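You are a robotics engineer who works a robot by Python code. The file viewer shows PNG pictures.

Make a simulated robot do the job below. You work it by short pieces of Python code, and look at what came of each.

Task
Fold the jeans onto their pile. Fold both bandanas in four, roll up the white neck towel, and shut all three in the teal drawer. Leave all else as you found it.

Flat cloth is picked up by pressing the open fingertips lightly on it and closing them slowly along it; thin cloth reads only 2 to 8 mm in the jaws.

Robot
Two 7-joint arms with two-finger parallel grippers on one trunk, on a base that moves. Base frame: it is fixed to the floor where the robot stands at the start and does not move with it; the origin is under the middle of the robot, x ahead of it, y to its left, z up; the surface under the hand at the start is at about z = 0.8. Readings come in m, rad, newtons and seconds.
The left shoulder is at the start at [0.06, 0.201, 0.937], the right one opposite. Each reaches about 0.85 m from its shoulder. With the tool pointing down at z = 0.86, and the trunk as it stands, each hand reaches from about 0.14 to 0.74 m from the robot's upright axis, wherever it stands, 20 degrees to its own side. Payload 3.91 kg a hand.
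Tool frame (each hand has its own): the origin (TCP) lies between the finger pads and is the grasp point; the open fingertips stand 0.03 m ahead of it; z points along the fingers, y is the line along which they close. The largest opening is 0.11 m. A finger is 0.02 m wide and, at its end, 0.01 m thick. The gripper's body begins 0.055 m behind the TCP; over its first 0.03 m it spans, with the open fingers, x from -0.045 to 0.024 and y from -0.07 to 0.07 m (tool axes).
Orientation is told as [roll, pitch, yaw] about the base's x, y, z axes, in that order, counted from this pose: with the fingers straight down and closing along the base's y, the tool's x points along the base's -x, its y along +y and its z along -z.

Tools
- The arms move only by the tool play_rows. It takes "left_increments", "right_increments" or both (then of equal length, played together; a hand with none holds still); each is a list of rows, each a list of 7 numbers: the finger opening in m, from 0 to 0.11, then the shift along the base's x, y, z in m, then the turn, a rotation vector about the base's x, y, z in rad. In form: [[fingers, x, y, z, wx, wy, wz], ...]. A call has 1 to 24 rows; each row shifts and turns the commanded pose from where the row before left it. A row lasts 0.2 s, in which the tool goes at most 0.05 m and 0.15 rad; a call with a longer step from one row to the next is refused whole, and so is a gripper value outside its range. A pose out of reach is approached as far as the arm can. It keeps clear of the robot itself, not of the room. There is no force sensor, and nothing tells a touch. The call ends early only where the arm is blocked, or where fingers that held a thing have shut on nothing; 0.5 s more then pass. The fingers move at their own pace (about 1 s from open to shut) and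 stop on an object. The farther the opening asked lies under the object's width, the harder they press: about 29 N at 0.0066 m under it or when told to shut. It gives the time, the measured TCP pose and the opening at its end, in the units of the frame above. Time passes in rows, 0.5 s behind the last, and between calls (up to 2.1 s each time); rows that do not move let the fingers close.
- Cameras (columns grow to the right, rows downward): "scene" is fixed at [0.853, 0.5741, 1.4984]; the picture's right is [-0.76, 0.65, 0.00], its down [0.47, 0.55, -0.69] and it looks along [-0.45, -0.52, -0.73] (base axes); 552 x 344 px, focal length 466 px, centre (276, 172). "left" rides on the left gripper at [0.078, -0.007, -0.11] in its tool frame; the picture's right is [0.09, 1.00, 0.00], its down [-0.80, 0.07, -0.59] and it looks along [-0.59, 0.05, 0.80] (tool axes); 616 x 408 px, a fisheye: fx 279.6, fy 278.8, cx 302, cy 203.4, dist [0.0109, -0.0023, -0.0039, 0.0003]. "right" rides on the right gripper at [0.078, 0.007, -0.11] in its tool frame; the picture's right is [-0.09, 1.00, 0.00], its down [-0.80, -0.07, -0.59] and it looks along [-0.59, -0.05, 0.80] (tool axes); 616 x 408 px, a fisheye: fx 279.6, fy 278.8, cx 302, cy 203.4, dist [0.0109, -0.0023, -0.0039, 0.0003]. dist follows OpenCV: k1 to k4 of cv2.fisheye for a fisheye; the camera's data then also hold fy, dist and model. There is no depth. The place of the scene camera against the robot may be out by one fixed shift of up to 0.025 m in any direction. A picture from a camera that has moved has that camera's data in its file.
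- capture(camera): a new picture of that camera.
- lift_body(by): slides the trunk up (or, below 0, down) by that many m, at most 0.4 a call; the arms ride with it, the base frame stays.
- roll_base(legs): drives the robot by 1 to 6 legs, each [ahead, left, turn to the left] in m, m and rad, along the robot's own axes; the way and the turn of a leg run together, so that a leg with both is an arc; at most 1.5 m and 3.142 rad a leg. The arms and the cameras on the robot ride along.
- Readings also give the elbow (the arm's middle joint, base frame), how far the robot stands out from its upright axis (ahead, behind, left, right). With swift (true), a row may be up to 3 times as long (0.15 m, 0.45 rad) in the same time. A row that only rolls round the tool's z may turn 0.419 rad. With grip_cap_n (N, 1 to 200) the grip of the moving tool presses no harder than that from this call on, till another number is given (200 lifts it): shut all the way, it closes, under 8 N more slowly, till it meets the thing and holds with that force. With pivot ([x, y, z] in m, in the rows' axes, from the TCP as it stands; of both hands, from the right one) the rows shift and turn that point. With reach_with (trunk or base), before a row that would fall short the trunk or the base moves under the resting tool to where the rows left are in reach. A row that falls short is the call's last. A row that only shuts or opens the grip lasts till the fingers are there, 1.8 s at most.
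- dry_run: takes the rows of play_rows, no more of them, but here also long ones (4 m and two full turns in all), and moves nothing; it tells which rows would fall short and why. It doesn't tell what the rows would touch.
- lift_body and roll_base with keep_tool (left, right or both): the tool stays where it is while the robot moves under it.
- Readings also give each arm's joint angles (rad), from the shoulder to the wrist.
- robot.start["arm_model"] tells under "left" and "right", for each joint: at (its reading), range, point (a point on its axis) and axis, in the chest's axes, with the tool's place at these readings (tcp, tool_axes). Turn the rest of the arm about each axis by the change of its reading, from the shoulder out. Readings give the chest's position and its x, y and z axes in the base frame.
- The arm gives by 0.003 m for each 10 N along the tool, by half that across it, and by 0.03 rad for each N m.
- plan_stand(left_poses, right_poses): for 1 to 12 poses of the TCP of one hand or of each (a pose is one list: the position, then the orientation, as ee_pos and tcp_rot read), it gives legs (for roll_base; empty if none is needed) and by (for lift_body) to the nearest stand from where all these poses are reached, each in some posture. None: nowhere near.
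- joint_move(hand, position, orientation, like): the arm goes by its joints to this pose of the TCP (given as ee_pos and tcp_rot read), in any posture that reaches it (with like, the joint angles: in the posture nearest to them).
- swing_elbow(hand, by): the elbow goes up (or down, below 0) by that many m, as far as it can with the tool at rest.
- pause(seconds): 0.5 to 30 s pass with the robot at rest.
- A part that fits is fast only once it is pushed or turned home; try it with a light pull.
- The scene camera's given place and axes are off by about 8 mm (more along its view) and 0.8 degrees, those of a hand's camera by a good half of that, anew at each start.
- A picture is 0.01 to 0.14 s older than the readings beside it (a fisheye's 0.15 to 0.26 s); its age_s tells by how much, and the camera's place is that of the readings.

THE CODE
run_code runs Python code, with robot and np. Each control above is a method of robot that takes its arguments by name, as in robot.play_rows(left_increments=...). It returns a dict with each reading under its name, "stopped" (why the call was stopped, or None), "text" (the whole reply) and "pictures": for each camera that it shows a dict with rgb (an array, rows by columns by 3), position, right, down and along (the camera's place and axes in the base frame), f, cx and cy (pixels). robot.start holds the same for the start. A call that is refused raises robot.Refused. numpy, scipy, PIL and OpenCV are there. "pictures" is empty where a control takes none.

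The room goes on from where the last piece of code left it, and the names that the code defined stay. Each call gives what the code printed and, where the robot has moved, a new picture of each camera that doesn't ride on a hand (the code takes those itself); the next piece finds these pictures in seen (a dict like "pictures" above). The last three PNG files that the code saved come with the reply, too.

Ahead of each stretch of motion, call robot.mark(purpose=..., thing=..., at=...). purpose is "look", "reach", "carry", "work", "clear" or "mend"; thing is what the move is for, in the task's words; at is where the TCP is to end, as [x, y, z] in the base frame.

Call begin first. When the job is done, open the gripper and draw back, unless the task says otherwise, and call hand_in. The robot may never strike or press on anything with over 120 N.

Request:
begin()

```text
The code runs in /workdir/runs/start0.
time: 0.0
left_ee_pos: [0.3079, 0.4166, 1.0069]
left_tcp_rot: [0.0, 0.002, -0.002]
left_width: 0.11
left_joint angles: [0.325, -0.129, -0.073, 1.709, -0.335, 1.429, -0.374]
left_elbow: [0.019, 0.303, 1.257]
right_ee_pos: [0.4425, 0.0555, 0.9558]
right_tcp_rot: [0.0, 0.0, -0.002]
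right_width: 0.11
right_joint angles: [-0.569, 0.7, 0.208, 1.335, -0.396, 1.381, 0.873]
right_elbow: [0.243, -0.18, 1.22]
trunk travel left (down, up): [-0.381, 0.209]
robot x, y, heading: [-0.0022, 0.0007, 0.0]
stands out: [0.5, 0.29, 0.49, 0.3]
chest position: [0.0013, 0.0009, 0.937]
chest axes: [[1.0, 0.0, -0.0014], [0.0, 1.0, -0.001], [0.0014, 0.001, 1.0]]
at 0 s; pictures: scene
```

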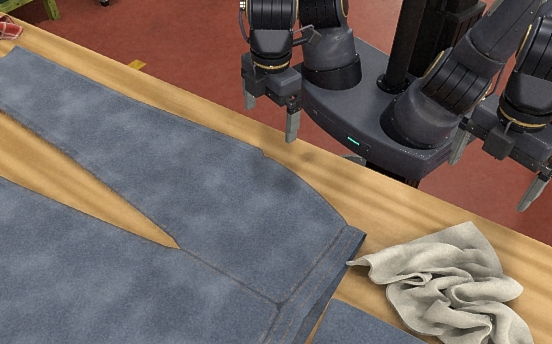

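```python
from PIL import Image
import numpy as np, cv2, json
print(robot.start.keys())
print(robot.start['text'])
print(robot.start['arm_model'])
def save(pic,name,scale=2):
    im=Image.fromarray(np.asarray(pic['rgb']).astype(np.uint8))
    im=im.resize((im.width*scale,im.height*scale),Image.LANCZOS)
    im.save(name)
P={}
for c in ['scene','left','right']:
    r=robot.capture(camera=c)
    P[c]=r['pictures'][c]
    print(c,{k:v for k,v in P[c].items() if k!='rgb'})
    save(P[c],c+'0.png')
```

```text
dict_keys(['stopped', 'text', 'time', 'left_ee_pos', 'left_tcp_rot', 'left_width', 'left_joint angles', 'left_elbow', 'right_ee_pos', 'right_tcp_rot', 'right_width', 'right_joint angles', 'right_elbow', 'trunk travel left (down, up)', 'robot x, y, heading', 'stands out', 'chest position', 'chest axes', 'pictures', 'arm_model'])
time: 0.0
left_ee_pos: [0.3079, 0.4166, 1.0069]
left_tcp_rot: [0.0, 0.002, -0.002]
left_width: 0.11
left_joint angles: [0.325, -0.129, -0.073, 1.709, -0.335, 1.429, -0.374]
left_elbow: [0.019, 0.303, 1.257]
right_ee_pos: [0.4425, 0.0555, 0.9558]
right_tcp_rot: [0.0, 0.0, -0.002]
right_width: 0.11
right_joint angles: [-0.569, 0.7, 0.208, 1.335, -0.396, 1.381, 0.873]
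right_elbow: [0.243, -0.18, 1.22]
trunk travel left (down, up): [-0.381, 0.209]
robot x, y, heading: [-0.0022, 0.0007, 0.0]
stands out: [0.5, 0.29, 0.49, 0.3]
chest position: [0.0013, 0.0009, 0.937]
chest axes: [[1.0, 0.0, -0.0014], [0.0, 1.0, -0.001], [0.0014, 0.001, 1.0]]
{'left': {'at': [0.32411, -0.12898, -0.07261, 1.70833, -0.3351, 1.42995, -0.37367], 'range': [[-2.25147, 2.25147], [-1.46608, 2.05949], [-2.56563, 2.56563], [0.03491, 2.6529], [-2.86234, 2.86234], [-2.00713, 2.00713], [-3.00197, 3.00197]], 'point': [[0.0589, 0.1454, -0.1507], [0.0587, 0.2005, 0.0005], [0.0462, 0.231, 0.0964], [0.0171, 0.3021, 0.3202], [0.1092, 0.338, 0.3063], [0.305, 0.4143, 0.2768], [0.305, 0.4144, 0.2068]], 'axis': [[-0.0013, 0.342, 0.9397], [-0.3181, 0.8908, -0.3246], [0.1232, -0.3006, -0.9458], [-0.3855, 0.8637, -0.3248], [-0.9227, -0.3596, 0.139], [-0.363, 0.9318, 0.001], [-0.0009, -0.0014, 1.0]], 'slides': [False, False, False, False, False, False, False], 'tcp': [0.3052, 0.4146, 0.0718], 'tool_axes': [[-1.0, 0.0022, -0.0009], [0.0021, 1.0, 0.0014], [0.0009, 0.0014, -1.0]]}, 'right': {'at': [-0.56845, 0.69988, 0.20682, 1.33465, -0.39549, 1.38073, 0.87197], 'range': [[-2.25147, 2.25147], [-1.46608, 2.05949], [-2.56563, 2.56563], [0.03491, 2.6529], [-2.86234, 2.86234], [-2.00713, 2.00713], [-3.00197, 3.00197]], 'point': [[0.0589, -0.147, -0.151], [0.0587, -0.2023, 0.0001], [0.1136, -0.196, 0.0851], [0.2418, -0.1812, 0.2834], [0.305, -0.1062, 0.2648], [0.4394, 0.0532, 0.2254], [0.4395, 0.0533, 0.1554]], 'axis': [[0.0013, 0.3438, -0.939], [-0.5387, 0.7914, 0.289], [0.5417, 0.0626, 0.8383], [-0.6597, 0.6496, 0.3778], [0.6332, 0.7513, -0.1862], [-0.7648, 0.6443, -0.0008], [0.0024, 0.0017, -1.0]], 'slides': [False, False, False, False, False, False, False], 'tcp': [0.4399, 0.0536, 0.0204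], 'tool_axes': [[-1.0, 0.0012, -0.0024], [0.0012, 1.0, 0.0017], [0.0024, 0.0017, -1.0]]}}
scene {'position': array([0.853 , 0.5741, 1.4984]), 'right': array([-0.7597,  0.6502,  0.    ]), 'down': array([ 0.4728,  0.5524, -0.6865]), 'along': array([-0.4464, -0.5216, -0.7271]), 'f': 466.3, 'cx': 276.0, 'cy': 172.0, 'age_s': 0.033}
left {'position': array([0.2299, 0.4111, 1.1173]), 'right': array([-0.0863,  0.9963,  0.0013]), 'down': array([0.8021, 0.0687, 0.5932]), 'along': array([ 0.591 ,  0.0522, -0.8051]), 'f': 279.6, 'cx': 302.0, 'cy': 203.4, 'fy': 278.8, 'dist': array([ 0.0109, -0.0023, -0.0039,  0.0003]), 'model': 'fisheye', 'age_s': 0.182}
right {'position': array([0.3647, 0.0622, 1.0656]), 'right': array([0.0888, 0.996 , 0.0015]), 'down': array([ 0.8012, -0.0723,  0.594 ]), 'along': array([ 0.5919, -0.0516, -0.8044]), 'f': 279.6, 'cx': 302.0, 'cy': 203.4, 'fy': 278.8, 'dist': array([ 0.0109, -0.0023, -0.0039,  0.0003]), 'model': 'fisheye', 'age_s': 0.188}
at 0 s; pictures: scene0.png, left0.png, right0.png
```

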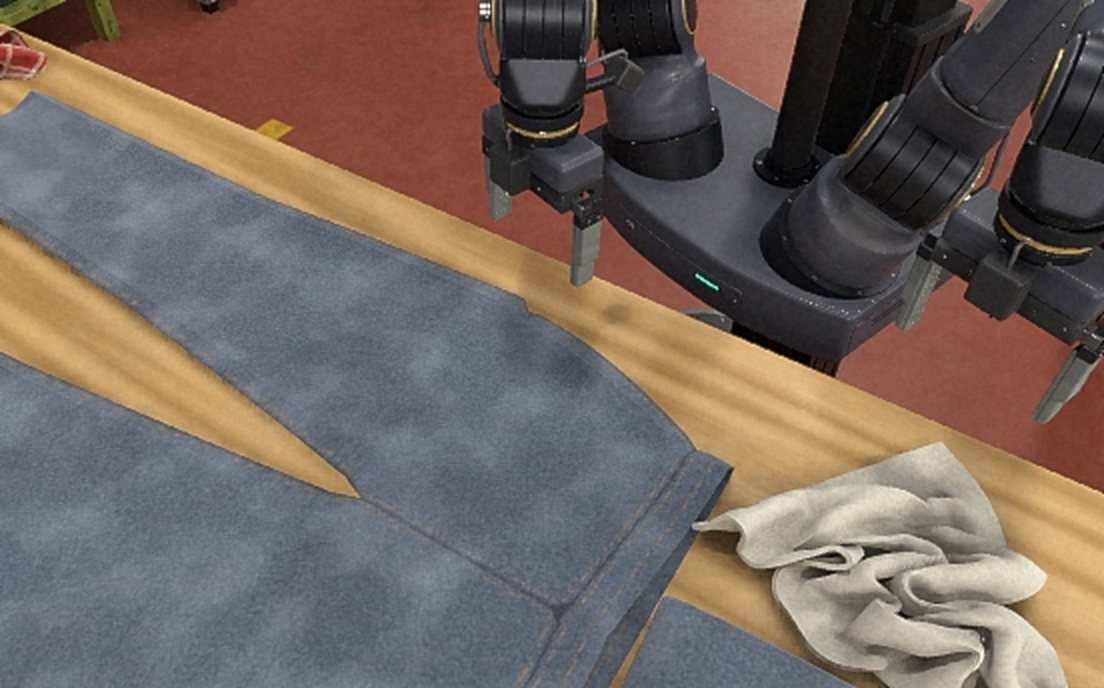

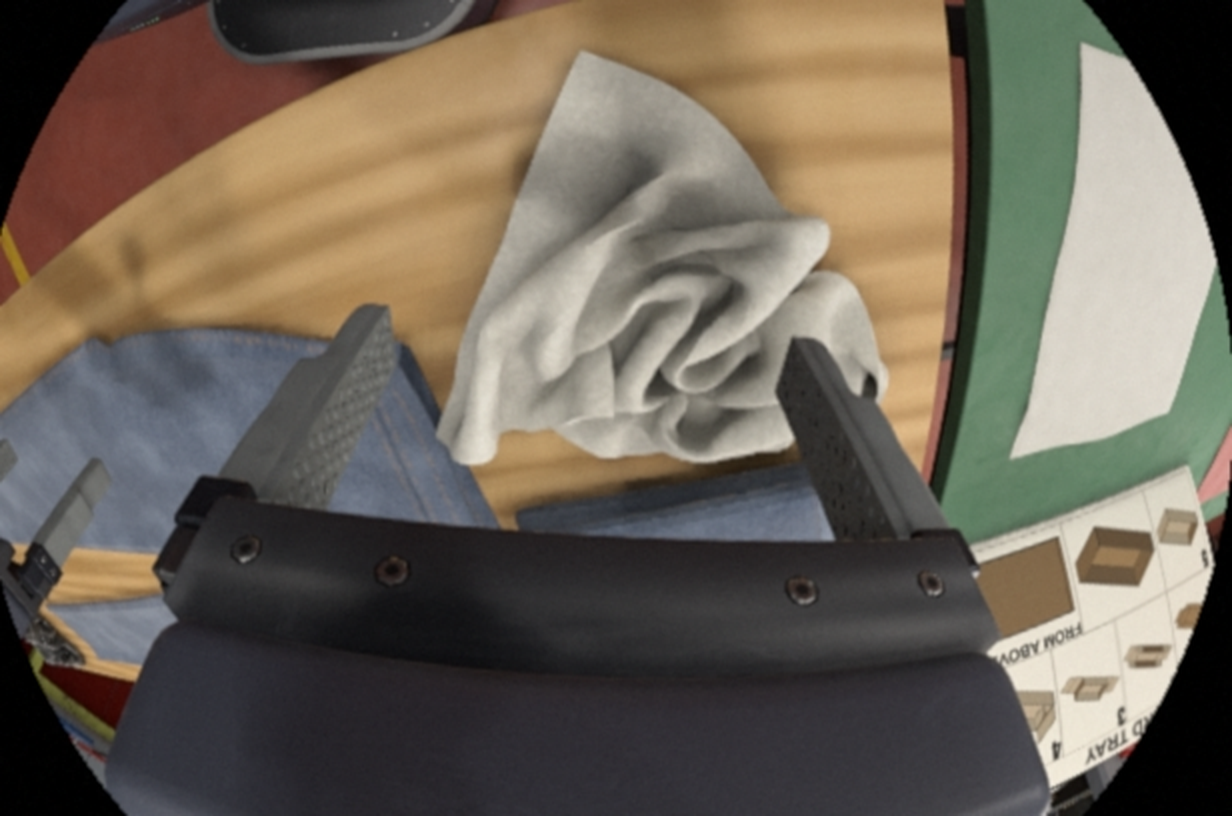

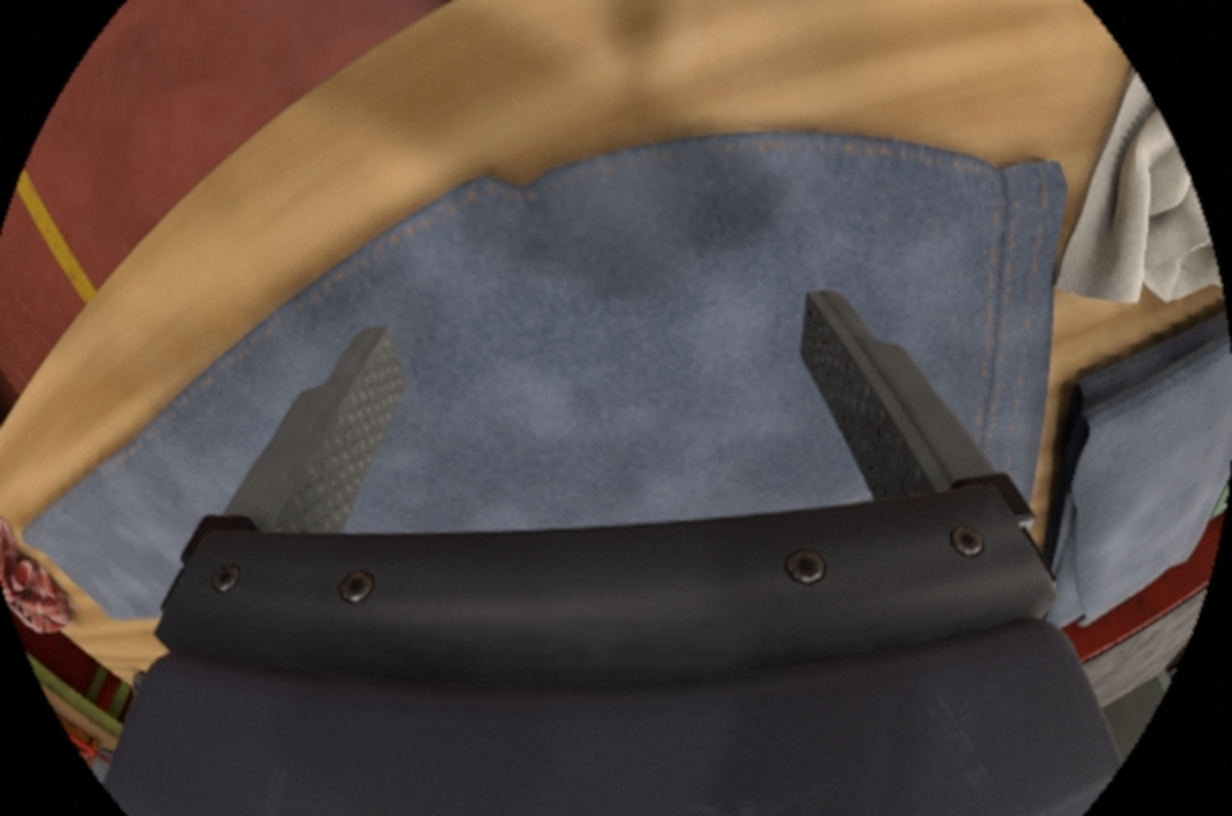

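```python
from scipy.spatial.transform import Rotation as Rot
import pickle
def proj(pic,X):
    X=np.asarray(X,float); d=X-pic['position']
    x=d@pic['right']; y=d@pic['down']; z=d@pic['along']
    if pic.get('model')=='fisheye':
        r=np.hypot(x,y); th=np.arctan2(r,z); k=pic['dist']
        thd=th*(1+k[0]*th**2+k[1]*th**4+k[2]*th**6+k[3]*th**8)
        s=thd/np.maximum(r,1e-9)
        u=pic['f']*x*s+pic['cx']; v=pic['fy']*y*s+pic['cy']
        ok=th<1.2
    else:
        u=pic['f']*x/z+pic['cx']; v=pic['f']*y/z+pic['cy']; ok=z>0
    return u,v,ok
def ray(pic,u,v):
    if pic.get('model')=='fisheye':
        a=(u-pic['cx'])/pic['f']; b=(v-pic['cy'])/pic['fy']; thd=np.hypot(a,b); k=pic['dist']; th=thd
        for _ in range(20): th=thd/(1+k[0]*th**2+k[1]*th**4+k[2]*th**6+k[3]*th**8)
        s=np.sin(th)/max(thd,1e-9); d=a*s*pic['right']+b*s*pic['down']+np.cos(th)*pic['along']
    else:
        d=(u-pic['cx'])/pic['f']*pic['right']+(v-pic['cy'])/pic['f']*pic['down']+pic['along']
    return d/np.linalg.norm(d)
def bp(pic,u,v,z=0.8,s=1):
    if s!=1: u=(u+0.5)/s-0.5; v=(v+0.5)/s-0.5
    d=ray(pic,u,v); t=(z-pic['position'][2])/d[2]; return pic['position']+t*d
def tri(obs,s=1):
    A=np.zeros((3,3)); b=np.zeros(3); L=[]
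    for pic,u,v in obs:
        if s!=1: u=(u+0.5)/s-0.5; v=(v+0.5)/s-0.5
        d=ray(pic,u,v); M=np.eye(3)-np.outer(d,d); A+=M; b+=M@pic['position']; L.append((M,pic['position']))
    X=np.linalg.solve(A,b); return X,[float(np.linalg.norm(M@(X-p))) for M,p in L]
def ortho(pic,xr,yr,z=0.8,res=0.0015,grid=0.1,name=None):
    # picture up = +x, picture left = +y
    xs=np.arange(xr[1],xr[0],-res); ys=np.arange(yr[1],yr[0],-res)
    X,Y=np.meshgrid(xs,ys,indexing='ij'); Pt=np.stack([X,Y,np.full_like(X,z)],-1)
    u,v,ok=proj(pic,Pt)
    im=cv2.remap(np.asarray(pic['rgb']).astype(np.uint8),u.astype(np.float32),v.astype(np.float32),cv2.INTER_CUBIC)
    im[~ok]=0
    im=np.ascontiguousarray(im)
    if grid:
        ov=im.copy()
        for gx in np.arange(np.ceil(xr[0]/grid)*grid,xr[1],grid):
            r=int(round((xr[1]-gx)/res)); cv2.line(ov,(0,r),(im.shape[1],r),(255,255,0),1); cv2.putText(im,'%.2f'%gx,(2,r-2),0,0.45,(255,255,0),1); cv2.putText(ov,'%.2f'%gx,(2,r-2),0,0.45,(255,255,0),1)
        for gy in np.arange(np.ceil(yr[0]/grid)*grid,yr[1],grid):
            c=int(round((yr[1]-gy)/res)); cv2.line(ov,(c,0),(c,im.shape[0]),(255,255,0),1); cv2.putText(im,'%.2f'%gy,(c+2,12),0,0.45,(255,255,0),1); cv2.putText(ov,'%.2f'%gy,(c+2,12),0,0.45,(255,255,0),1)
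        im=cv2.addWeighted(im,0.65,ov,0.35,0)
    if name: Image.fromarray(im).save(name)
    return im
ortho(P['scene'],(0.1,1.1),(-1.0,0.9),name='o1.png')
ortho(P['left'],(0.0,1.1),(-0.5,1.4),name='o2.png')
ortho(P['right'],(0.1,1.1),(-1.0,0.9),name='o3.png')
print(tri([(P['scene'],940,443),(P['left'],583,52)],2))
print(tri([(P['scene'],525,297),(P['left'],93,339),(P['right'],487,177)],2))
print(tri([(P['scene'],732,467),(P['right'],1060,163)],2))
```

```text
(array([0.23028785, 0.40261813, 0.7986301 ]), [0.002542555384737778, 0.0025425553847378273])
(array([0.41264716, 0.00907386, 0.8206282 ]), [0.006179306079640343, 0.00355112747449741, 0.0031878660590040613])
(array([0.4079938 , 0.30438336, 0.81605456]), [0.0020196158518611847, 0.0020196158518610346])
at 0 s; pictures: o1.png, o2.png, o3.png
```

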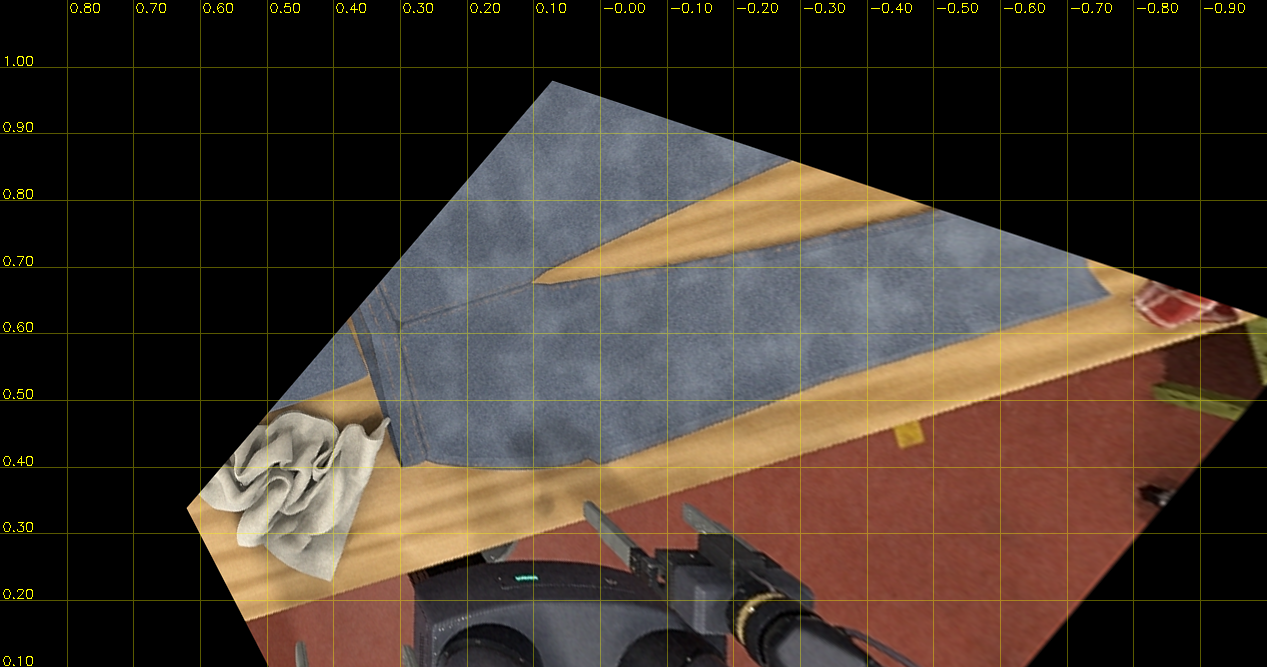

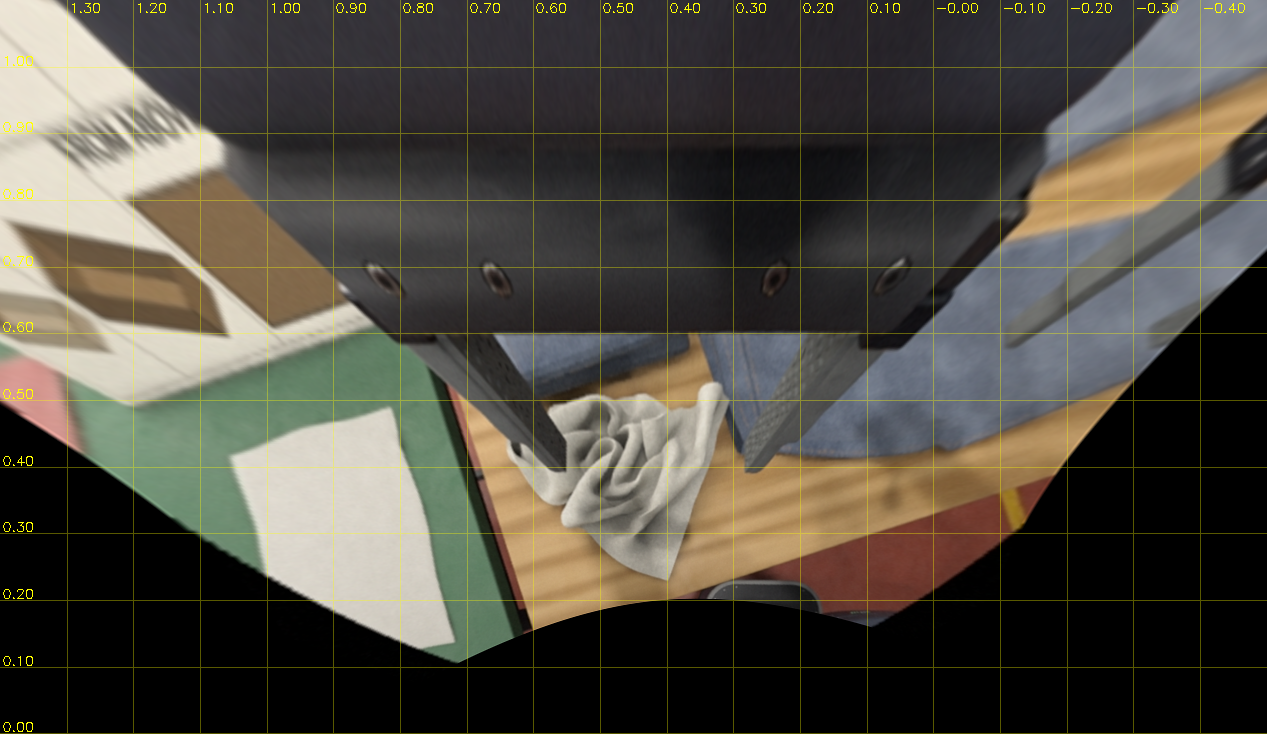

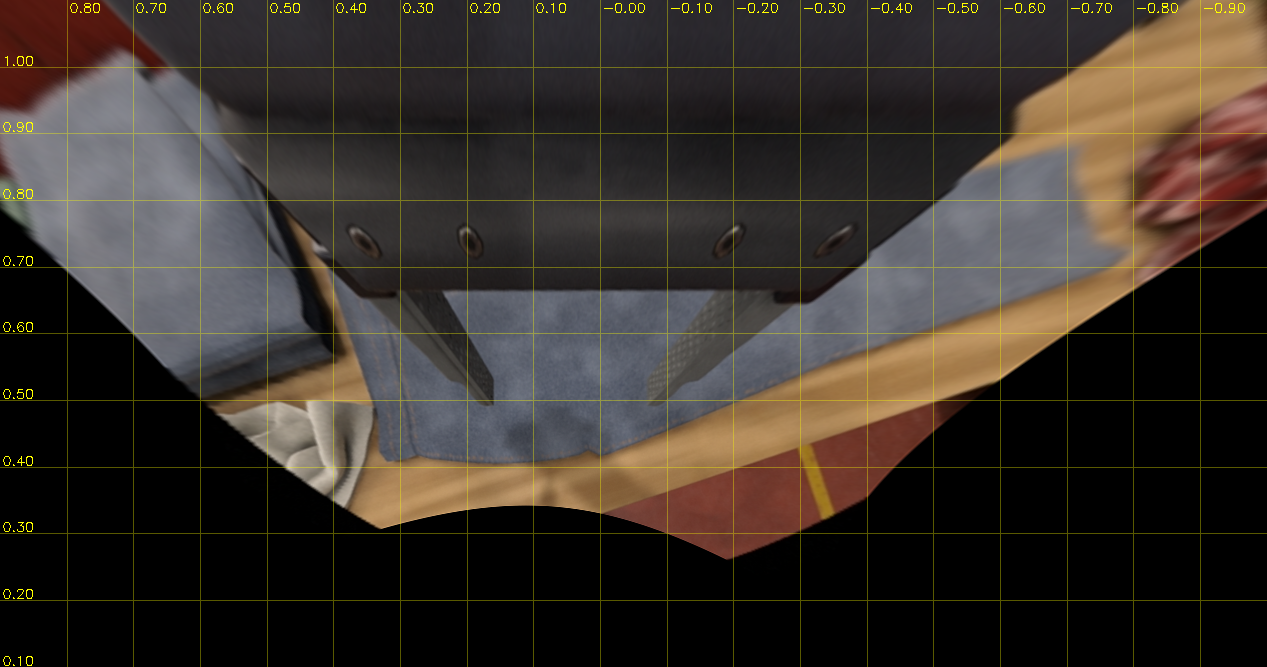

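```python
R0=np.diag([-1.,1,-1])
S=dict(robot.start)
def upd(r):
    global S
    for k,v in r.items():
        if k not in('pictures',): S[k]=v
    return r
def rpy(r): return Rot.from_euler('xyz',r)
def pose(h): return np.array(S[h+'_ee_pos'],float), rpy(S[h+'_tcp_rot'])
GR={'left':0.11,'right':0.11}
def st(r=None):
    r=r or S
    print('t',r['time'],'stopped',r.get('stopped'),'base',r['robot x, y, heading'],'chest z',r['chest position'][2])
    for h in('left','right'): print(' ',h,r[h+'_ee_pos'],r[h+'_tcp_rot'],'w',r[h+'_width'],'q',r[h+'_joint angles'],'el',r[h+'_elbow'])
def seg_n(p0,q0,p1,q1,v=0.045,w=0.14):
    return max(1,int(np.ceil(np.linalg.norm(np.array(p1)-p0)/v-1e-9)),int(np.ceil((q1*q0.inv()).magnitude()/w-1e-9)))
def build(wps,start=None,v=0.045,w=0.14):
    # wps: list of dict(left=(p,q,g),right=(p,q,g),n=..); None keeps the value
    cur={h:list(start[h]) if start and h in start else [*pose(h),GR[h]] for h in('left','right')}
    rows={'left':[],'right':[]}; used=set()
    for wp in wps:
        tg={}
        for h in cur:
            t=wp.get(h)
            if t is not None: used.add(h)
            t=list(t)+[None]*(3-len(t)) if t is not None else [None]*3
            tg[h]=[np.array(t[0],float) if t[0] is not None else cur[h][0], t[1] if t[1] is not None else cur[h][1], t[2] if t[2] is not None else cur[h][2]]
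        n=max([wp.get('n',1)]+[seg_n(cur[h][0],cur[h][1],tg[h][0],tg[h][1],wp.get('v',v),wp.get('w',w)) for h in cur])
        for h in cur:
            dp=(tg[h][0]-cur[h][0])/n; dr=(tg[h][1]*cur[h][1].inv()).as_rotvec()/n
            for i in range(n):
                g=cur[h][2]+(tg[h][2]-cur[h][2])*(i+1)/n if wp.get('ramp') else tg[h][2]
                rows[h].append([float(np.clip(g,0,0.11)),*map(float,dp),*map(float,dr)])
            cur[h]=tg[h]
    return {h:rows[h] for h in used},cur
def dry(wps,start=None):
    rows,cur=build(wps,start,v=10,w=3)
    r=robot.dry_run(**{h+'_increments':rows[h] for h in rows}); print(r['text']); return r
def go(wps,start=None,quiet=False,**kw):
    rows,cur=build(wps,start)
    N=len(next(iter(rows.values()))); k=int(np.ceil(N/24)); sz=int(np.ceil(N/k))
    for i in range(0,N,sz):
        r=upd(robot.play_rows(**{h+'_increments':rows[h][i:i+sz] for h in rows},**kw))
        for h in rows: GR[h]=rows[h][i:i+sz][-1][0]
        if r['stopped']: print('STOPPED',r['text']); break
    if not quiet: st()
    return r
PICS={}
def cap(c,name,scale=2,rot=True):
    p=robot.capture(camera=c)['pictures'][c]; PICS[name]=p
    if scale: save(p,name+'.png',scale)
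    return p
lookL=([0.28,0.50,1.36],rpy([0,-0.25,0.75]))
lookR=([0.42,-0.15,1.36],rpy([0,-0.25,0.1]))
r=dry([dict(left=lookL,right=lookR)])
print(r.keys())
```

```text
left hand would fall short: row 1 (row 1: joint 6 at its end (1 is at the shoulder); short by 0.132 m and 0.297 rad; the last pose is in reach with the trunk moved by 0.15 m; with reach_with the robot looks for a place from which the rows are in reach)
right hand would fall short: row 1 (row 1: joint 6 at its end (1 is at the shoulder); short by 0.134 m and 0.07 rad; the last pose is in reach with the trunk moved by 0.15 m; with reach_with the robot looks for a place from which the rows are in reach)
dict_keys(['stopped', 'text', 'left hand would fall short', 'right hand would fall short', 'pictures'])
at 0 s; pictures: scene
```

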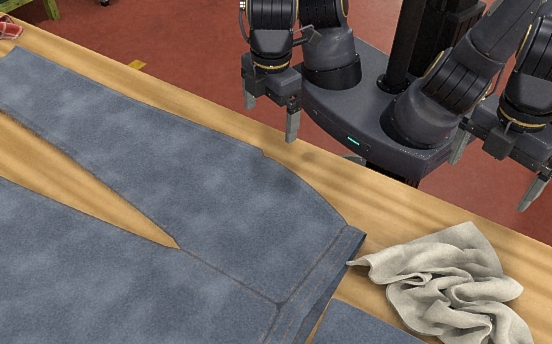

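```python
robot.mark(purpose="look",thing="jeans, bandanas, neck towel and teal drawer",at=[0.42,-0.15,1.36])
r=upd(robot.lift_body(by=0.18)); st()
lookL=([0.28,0.50,1.33],rpy([0,-0.3,0.75]))
lookR=([0.42,-0.15,1.33],rpy([0,-0.3,0.1]))
r=dry([dict(left=lookL,right=lookR)])
```

```text
t 2.8 stopped None base [-0.0022, 0.0007, 0.0] chest z 1.1168
  left [0.3083, 0.4164, 1.1862] [-0.002, 0.004, -0.002] w 0.11 q [0.332, -0.127, -0.066, 1.709, -0.333, 1.429, -0.374] el [0.019, 0.303, 1.437]
  right [0.443, 0.055, 1.135] [-0.002, 0.002, -0.002] w 0.11 q [-0.569, 0.7, 0.204, 1.335, -0.394, 1.381, 0.869] el [0.243, -0.18, 1.4]
every row is in reach
at 3 s; pictures: scene
```

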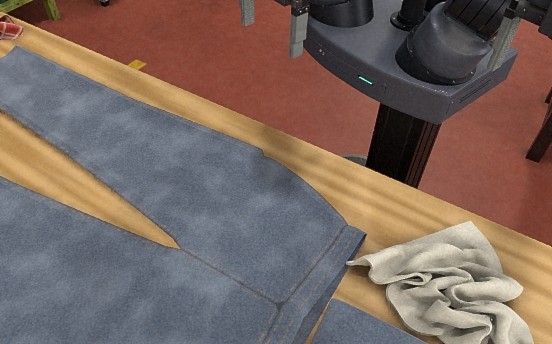

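```python
go([dict(left=lookL,right=lookR)])
cap('left','L1'); cap('right','R1')
```

```text
t 5.4 stopped None base [-0.0022, 0.0007, 0.0] chest z 1.1168
  left [0.2787, 0.4987, 1.3313] [0.005, -0.3, 0.75] w 0.11 q [0.438, -0.23, -0.051, 1.321, -0.377, 1.567, 0.127] el [-0.01, 0.284, 1.437]
  right [0.4179, -0.151, 1.3322] [0.005, -0.302, 0.099] w 0.11 q [-0.398, 0.112, 0.173, 1.346, -0.438, 1.583, 0.386] el [0.095, -0.303, 1.438]
at 5 s; pictures: scene, L1.png, R1.png
```

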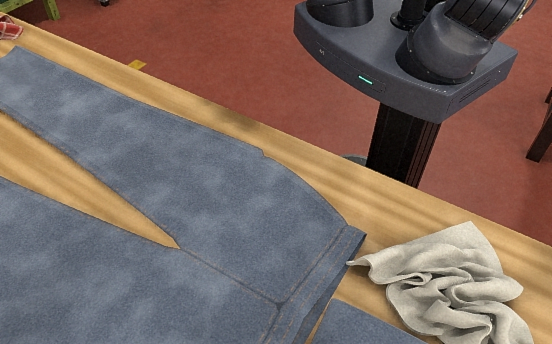

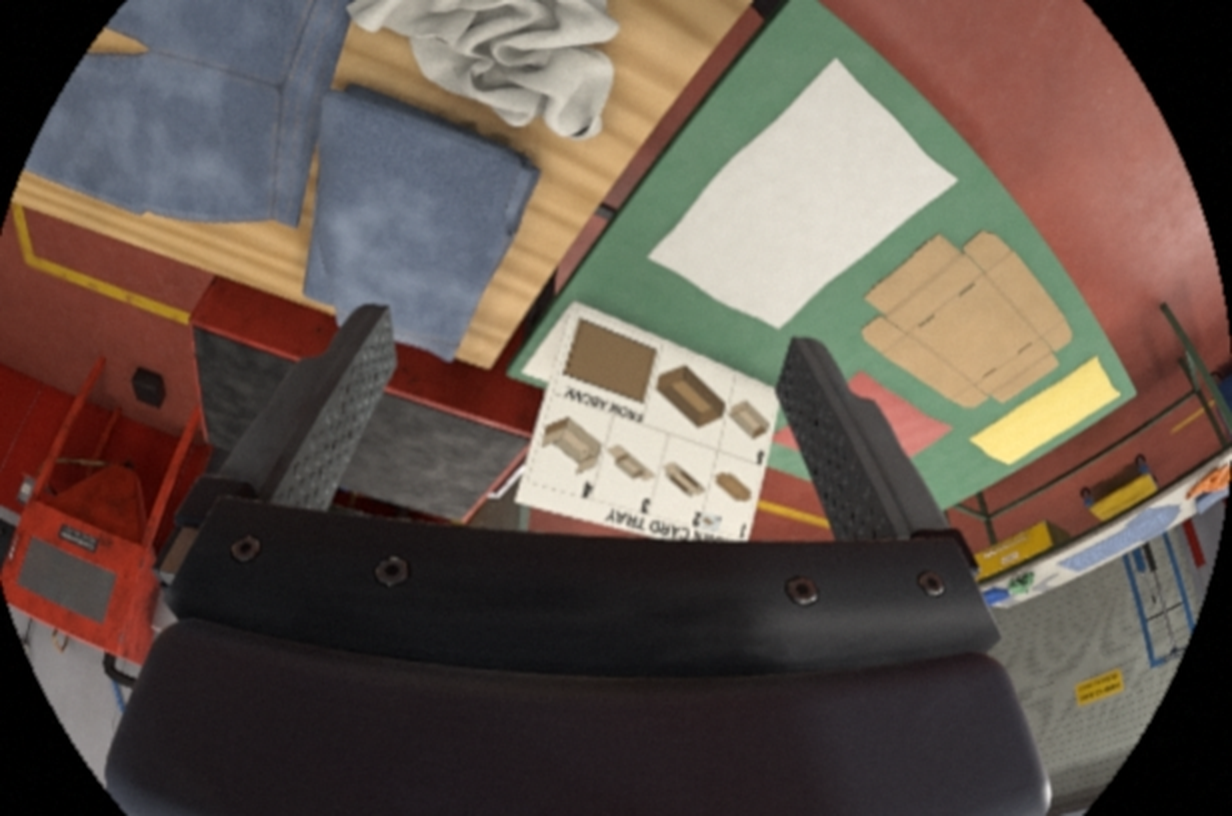

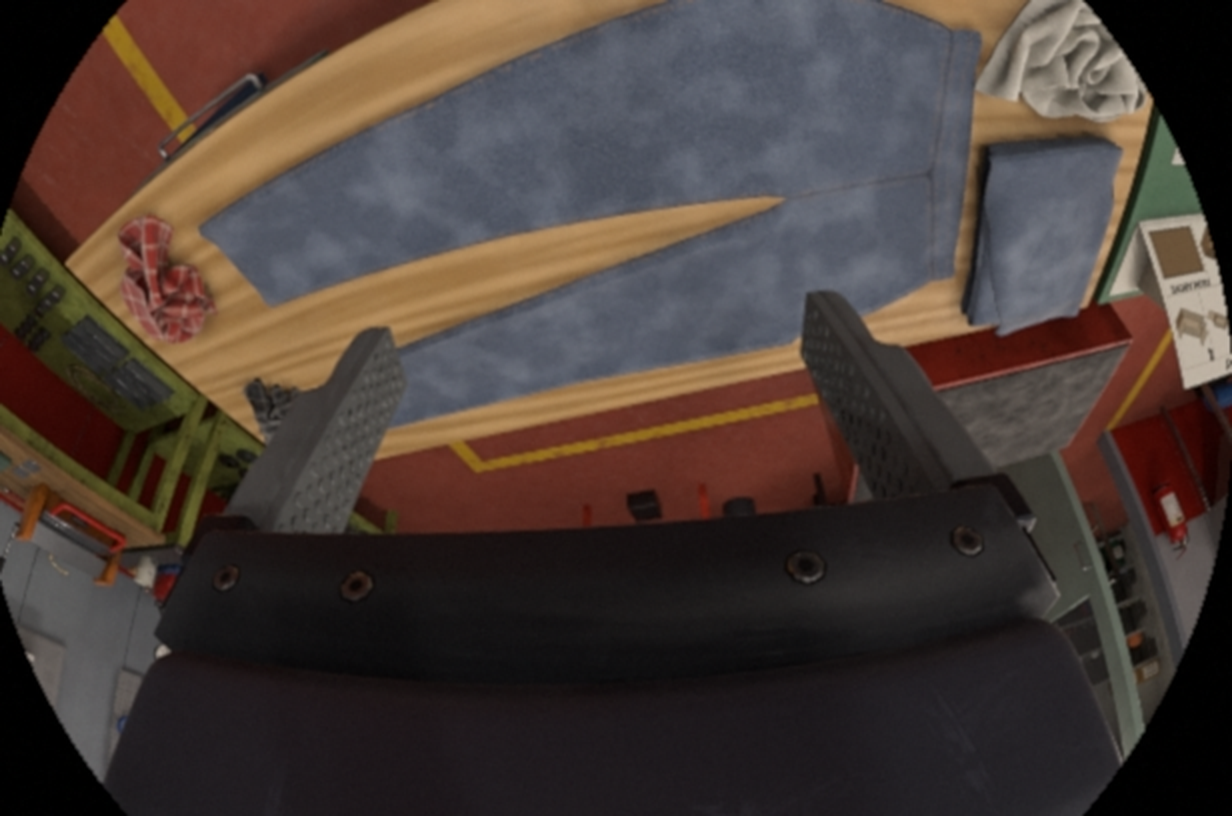

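```python
def view(pic,dirv,fov=50,W=1000,H=700,name=None):
    a=np.array(dirv,float); a/=np.linalg.norm(a); r=np.cross(a,[0,0,1.]); r/=np.linalg.norm(r); d=np.cross(a,r)
    f=W/2/np.tan(np.radians(fov/2)); U,V=np.meshgrid(np.arange(W)-W/2,np.arange(H)-H/2)
    D=a+U[...,None]/f*r+V[...,None]/f*d
    u,v,ok=proj(pic,pic['position']+D)
    im=cv2.remap(np.asarray(pic['rgb']).astype(np.uint8),u.astype(np.float32),v.astype(np.float32),cv2.INTER_CUBIC); im[~ok]=0
    if name: Image.fromarray(im).save(name)
    return dict(rgb=im,position=pic['position'],right=r,down=d,along=a,f=f,cx=W/2,cy=H/2)
ortho(PICS['R1'],(0.2,1.5),(-1.2,0.9),res=0.0016,name='o1.png')
view(PICS['L1'],ray(PICS['L1'],560,270),fov=50,name='o2.png')
view(PICS['R1'],ray(PICS['R1'],90,130),fov=70,name='o3.png')
print(ray(PICS['L1'],560,270), bp(PICS['L1'],560,270,0.8))
```

```text
[-0.18456432  0.96279259 -0.1973992 ] [-0.36841026  3.41387782  0.8       ]
at 5 s; pictures: o1.png, o2.png, o3.png
```

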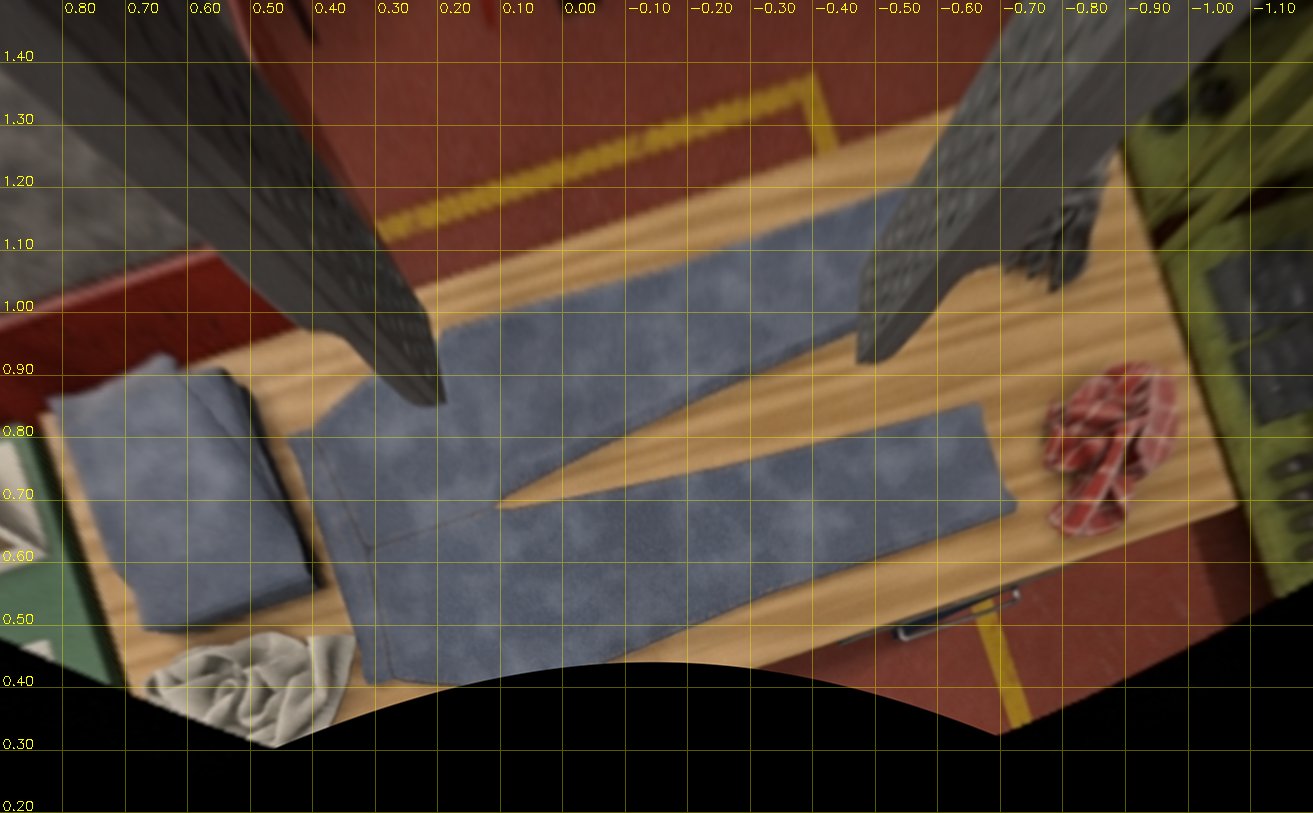

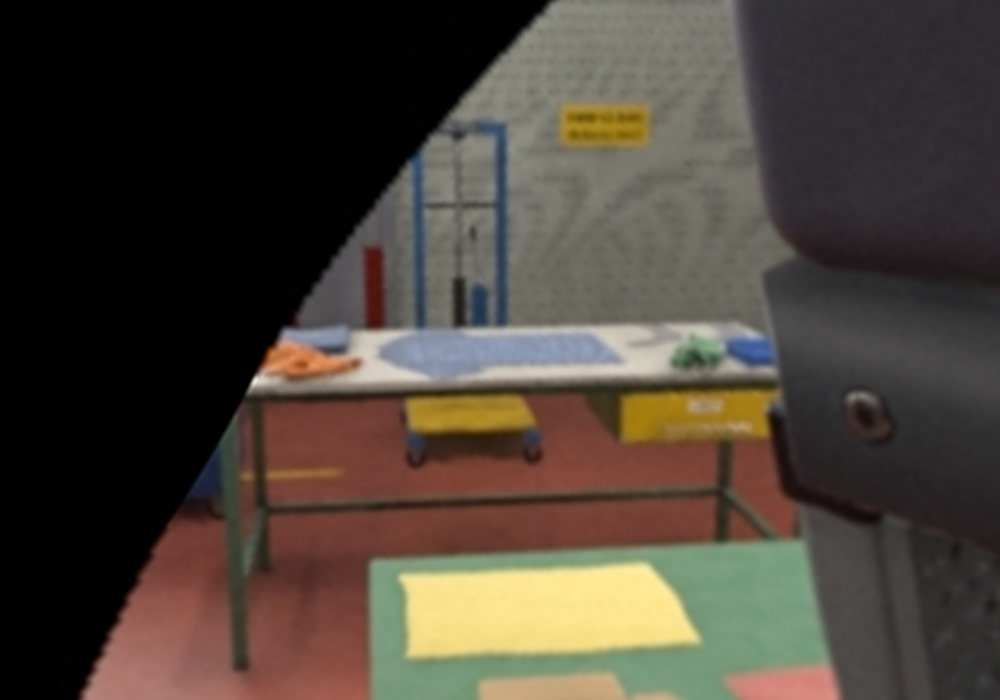

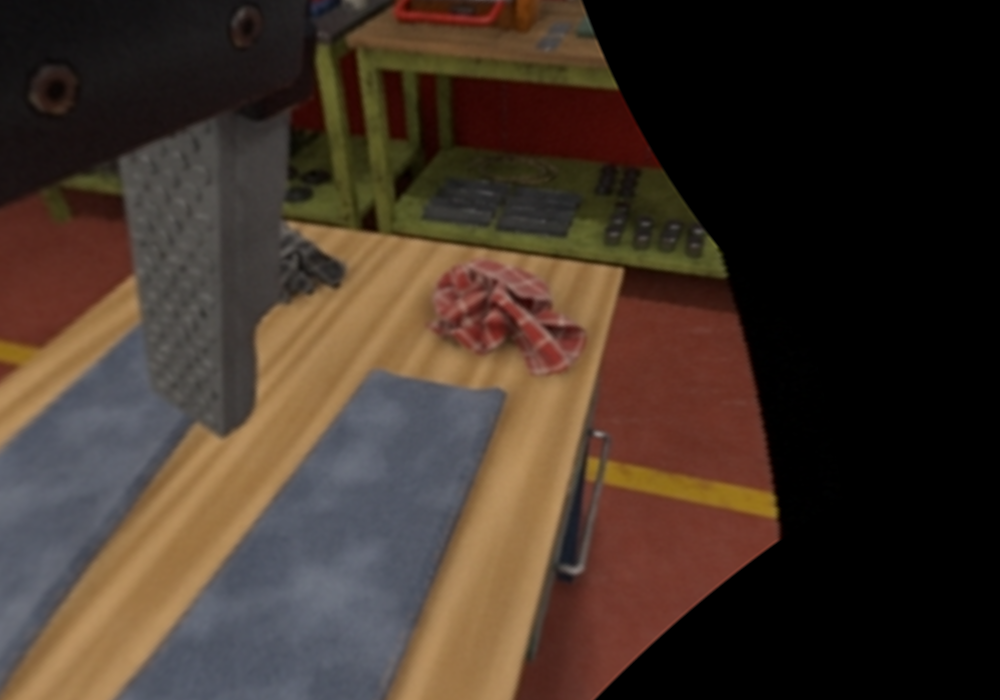

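```python
def crop(pic,box,s,name,grid=True):
    x0,y0,x1,y1=box
    im=Image.fromarray(np.asarray(pic['rgb']).astype(np.uint8)).crop(box).resize(((x1-x0)*s,(y1-y0)*s),Image.BICUBIC)
    a=np.array(im)
    if grid:
        for x in range((x0//10+1)*10,x1,10):
            c=int((x-x0+0.5)*s); cv2.line(a,(c,0),(c,8),(255,255,0),1)
            if x%20==0: cv2.putText(a,str(x),(c-12,22),0,0.45,(255,255,0),1)
        for y in range((y0//10+1)*10,y1,10):
            c=int((y-y0+0.5)*s); cv2.line(a,(0,c),(8,c),(255,255,0),1)
            if y%20==0: cv2.putText(a,str(y),(10,c+4),0,0.45,(255,255,0),1)
    Image.fromarray(a).save(name)
crop(PICS['L1'],(130,0,330,200),5,'o1.png')
crop(PICS['R1'],(440,0,616,190),5,'o2.png')
crop(P['right'],(480,120,616,340),5,'o3.png')
```

```text
at 5 s; pictures: o1.png, o2.png, o3.png
```

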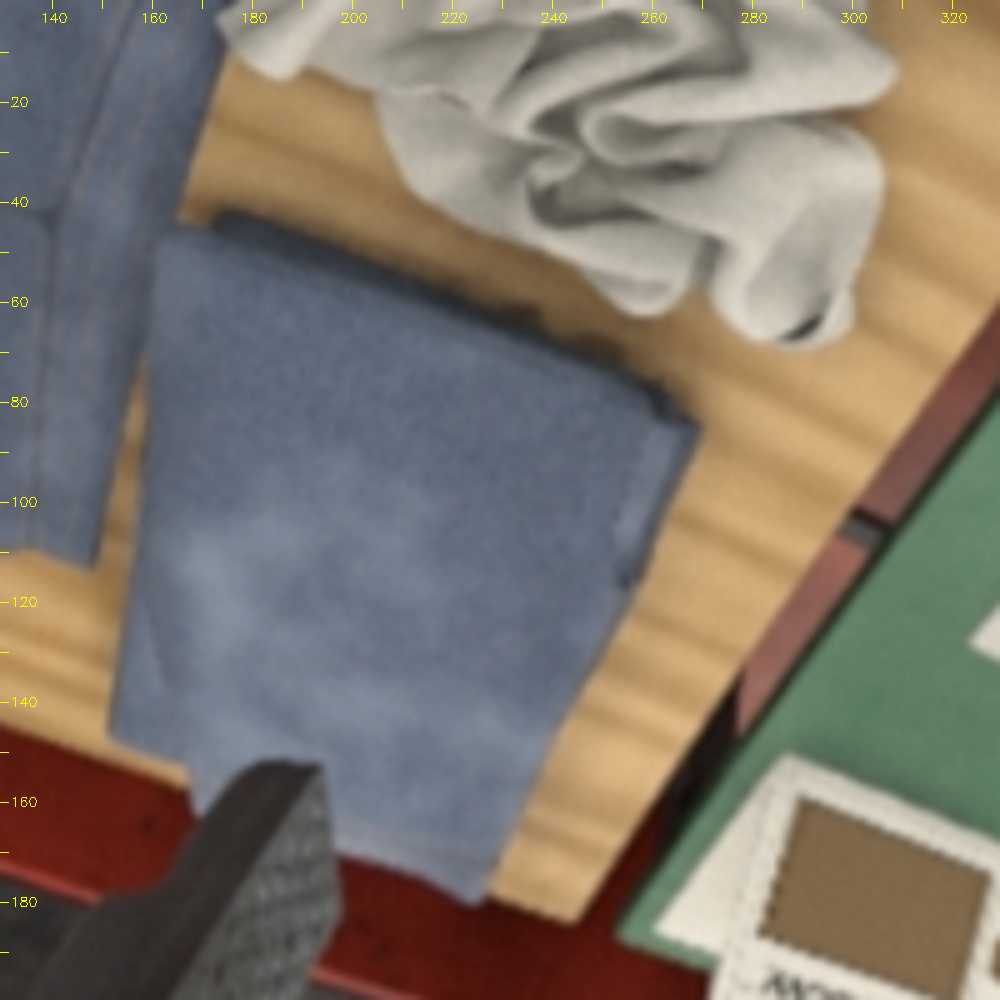

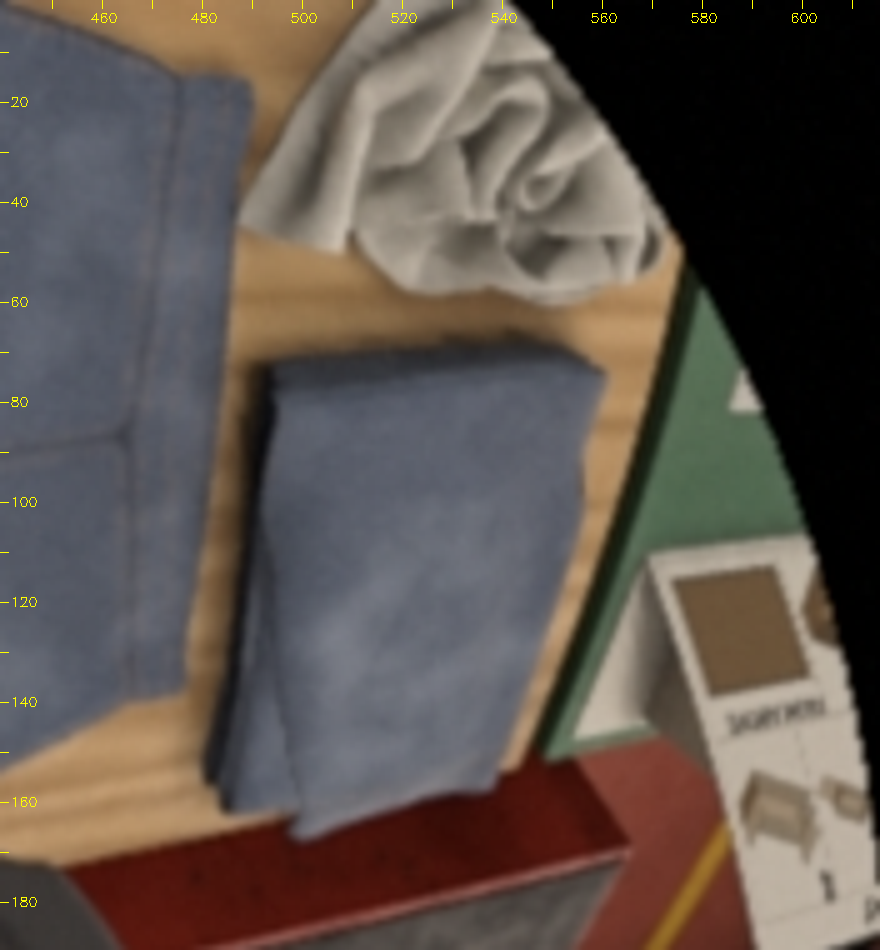

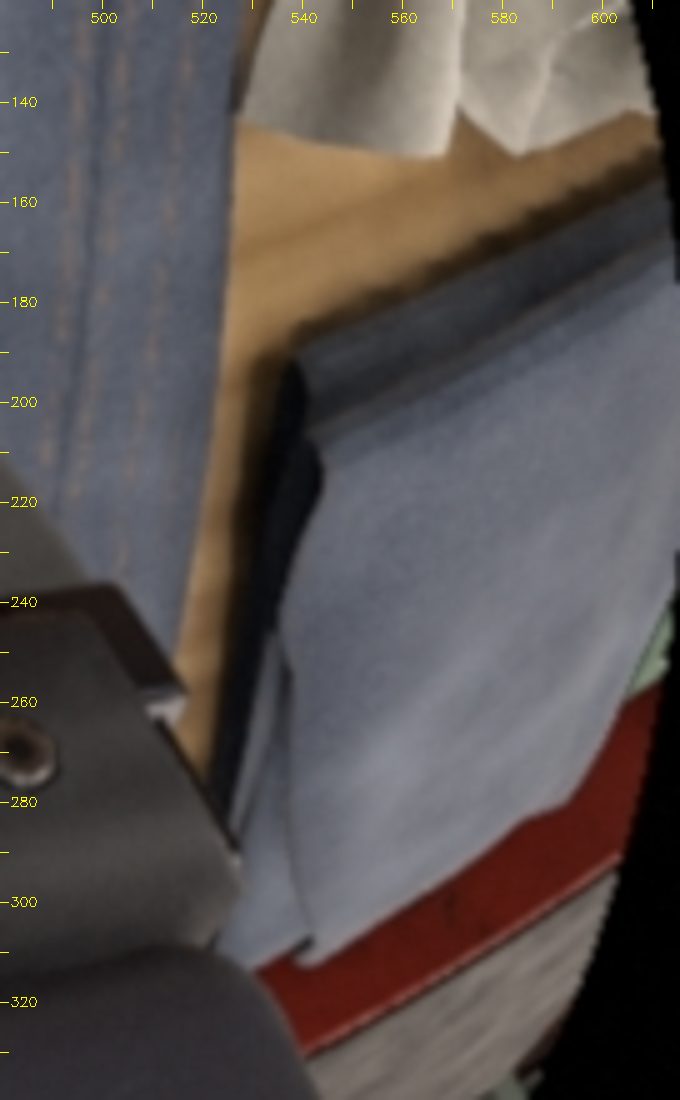

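```python
L1,R1=PICS['L1'],PICS['R1']; SC=P['scene']; L0=P['left']; R0p=P['right']
print('near-left top',tri([(L1,269.5,85),(R1,560.5,74.5)]))
print('near-right top',tri([(L1,161.5,46),(R1,494,79),(R0p,541,209)]))
print('far-right 2nd',tri([(L1,151.5,146),(R1,483.5,161.5)]))
print('far-left top',tri([(L1,226,181),(R1,538.5,157)]))
print('far-right top',tri([(R1,498,167.5),(R0p,540,313)]))
print('near-right bottom',tri([(L1,173,42),(R1,491,72),(R0p,537,190)]))
print('waist far',tri([(L1,148,113.5),(R1,476,138)]))
print('crotch',tri([(L1,74.5,24),(R1,392,101),(SC,180,248.5)]))
print('waist near',tri([(R1,490,17),(SC,366,233.5),(R0p,530,81.5)]))
print('table far-left corner',bp(L1,244.5,184),'near right',bp(R1,32.5,131.5))
# front edge points
E=[bp(SC,*p) for p in [(0,14),(276,134),(552,246)]]
print(E)
E2=[bp(L0,*p) for p in [(0,152),(150,47),(283,2)]]; print(E2)
E3=[bp(R0p,*p) for p in [(0,214),(100,95),(224,0)]]; print(E3)
E4=[bp(R1,*p) for p in [(33,131),(160,28),(212,0)]]; print(E4)
for e in (E,E2,E3,E4):
    e=np.array(e); d=e[-1]-e[0]; print(np.degrees(np.arctan2(-d[0],d[1])))
```

```text
near-left top (array([0.47891215, 0.59907901, 0.85230974]), [0.0005958586282050608, 0.0005958586282050172])
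near-right top (array([0.55863559, 0.35247659, 0.85630031]), [0.006958592883431164, 0.004170510970238338, 0.002859724288700037])
far-right 2nd (array([0.86028077, 0.47909984, 0.85523183]), [0.004665109958648824, 0.004665109958649008])
far-left top (array([0.80516172, 0.72507529, 0.86666038]), [0.00469063258564426, 0.0046906325856443986])
far-right top (array([0.87416317, 0.55710723, 0.85916807]), [0.002080459442413757, 0.0020804594424137417])
near-right bottom (array([0.55334404, 0.36556607, 0.82338882]), [0.006978165024000866, 0.0043977448974558235, 0.004368552995142877])
waist far (array([0.78341435, 0.41754651, 0.82884414]), [0.003993198804458657, 0.003993198804458865])
crotch (array([0.68211301, 0.10475225, 0.81518888]), [0.006137787605749831, 0.0034440540318067224, 0.008670348808546011])
waist near (array([0.40722582, 0.30443705, 0.81488016]), [0.0015838611838802153, 0.0020179482658492873, 0.0023617968276931026])
table far-left corner [0.84938171 0.81921752 0.8       ] near right [ 0.69228617 -1.07532062  0.8       ]
[array([ 0.63134143, -0.97050067,  0.8       ]), array([ 0.34838521, -0.01551757,  0.8       ]), array([0.16714281, 0.53309457, 0.8       ])]
[array([ 0.38700393, -0.17941914,  0.8       ]), array([0.2514732, 0.2353504, 0.8      ]), array([0.20463827, 0.38948847, 0.8       ])]
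[array([ 0.53045112, -0.59561931,  0.8       ]), array([ 0.38989971, -0.16562831,  0.8       ]), array([ 0.33018141, -0.00369807,  0.8       ])]
[array([ 0.69079221, -1.0706326 ,  0.8       ]), array([ 0.4750969 , -0.44895909,  0.8       ]), array([ 0.42973744, -0.31885365,  0.8       ])]
17.156805937407768
17.773464569951134
18.69265425982325
19.14952571871859
at 5 s; pictures: none, as the robot has not moved
```

```python
SC1=cap('scene','SC1',scale=0)
crop(SC1,(280,0,552,200),4,'o1.png')
for pic,nm in((L1,'o2.png'),(R1,'o3.png')):
    a=np.asarray(pic['rgb']).astype(np.uint8)
    ims=[]
    for box in((130,130,230,270),(370,130,480,280)):
        crop(pic,box,6,'tmp.png'); ims.append(np.array(Image.open('tmp.png')))
    h=max(i.shape[0] for i in ims); ims=[np.pad(i,((0,h-i.shape[0]),(0,0),(0,0))) for i in ims]
    Image.fromarray(np.hstack(ims)).save(nm)
import os; os.remove('tmp.png')
for h,pic in(('left',L1),('right',R1)):
    p,q=pose(h); Rm=q.as_matrix()@R0
    for t in([0.01,-0.055,0.03],[-0.01,-0.055,0.03],[0.01,-0.065,0.03],[0.01,0.055,0.03],[-0.01,0.055,0.03],[0.01,0.065,0.03]):
        print(h,t,np.round(proj(pic,p+Rm@t)[:2],1))
```

```text
left [0.01, -0.055, 0.03] [204.7 145.4]
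left [-0.01, -0.055, 0.03] [207.7 175.4]
left [0.01, -0.065, 0.03] [188.5 144.8]
left [0.01, 0.055, 0.03] [395.6 160.2]
left [-0.01, 0.055, 0.03] [387.3 188.5]
left [0.01, 0.065, 0.03] [410.9 162.1]
right [0.01, -0.055, 0.03] [206.4 161.9]
right [-0.01, -0.055, 0.03] [214.8 190.1]
right [0.01, -0.065, 0.03] [191.1 163.8]
right [0.01, 0.055, 0.03] [397.  146.7]
right [-0.01, 0.055, 0.03] [394.2 176.6]
right [0.01, 0.065, 0.03] [413.3 146.1]
at 5 s; pictures: o1.png, o2.png, o3.png
```

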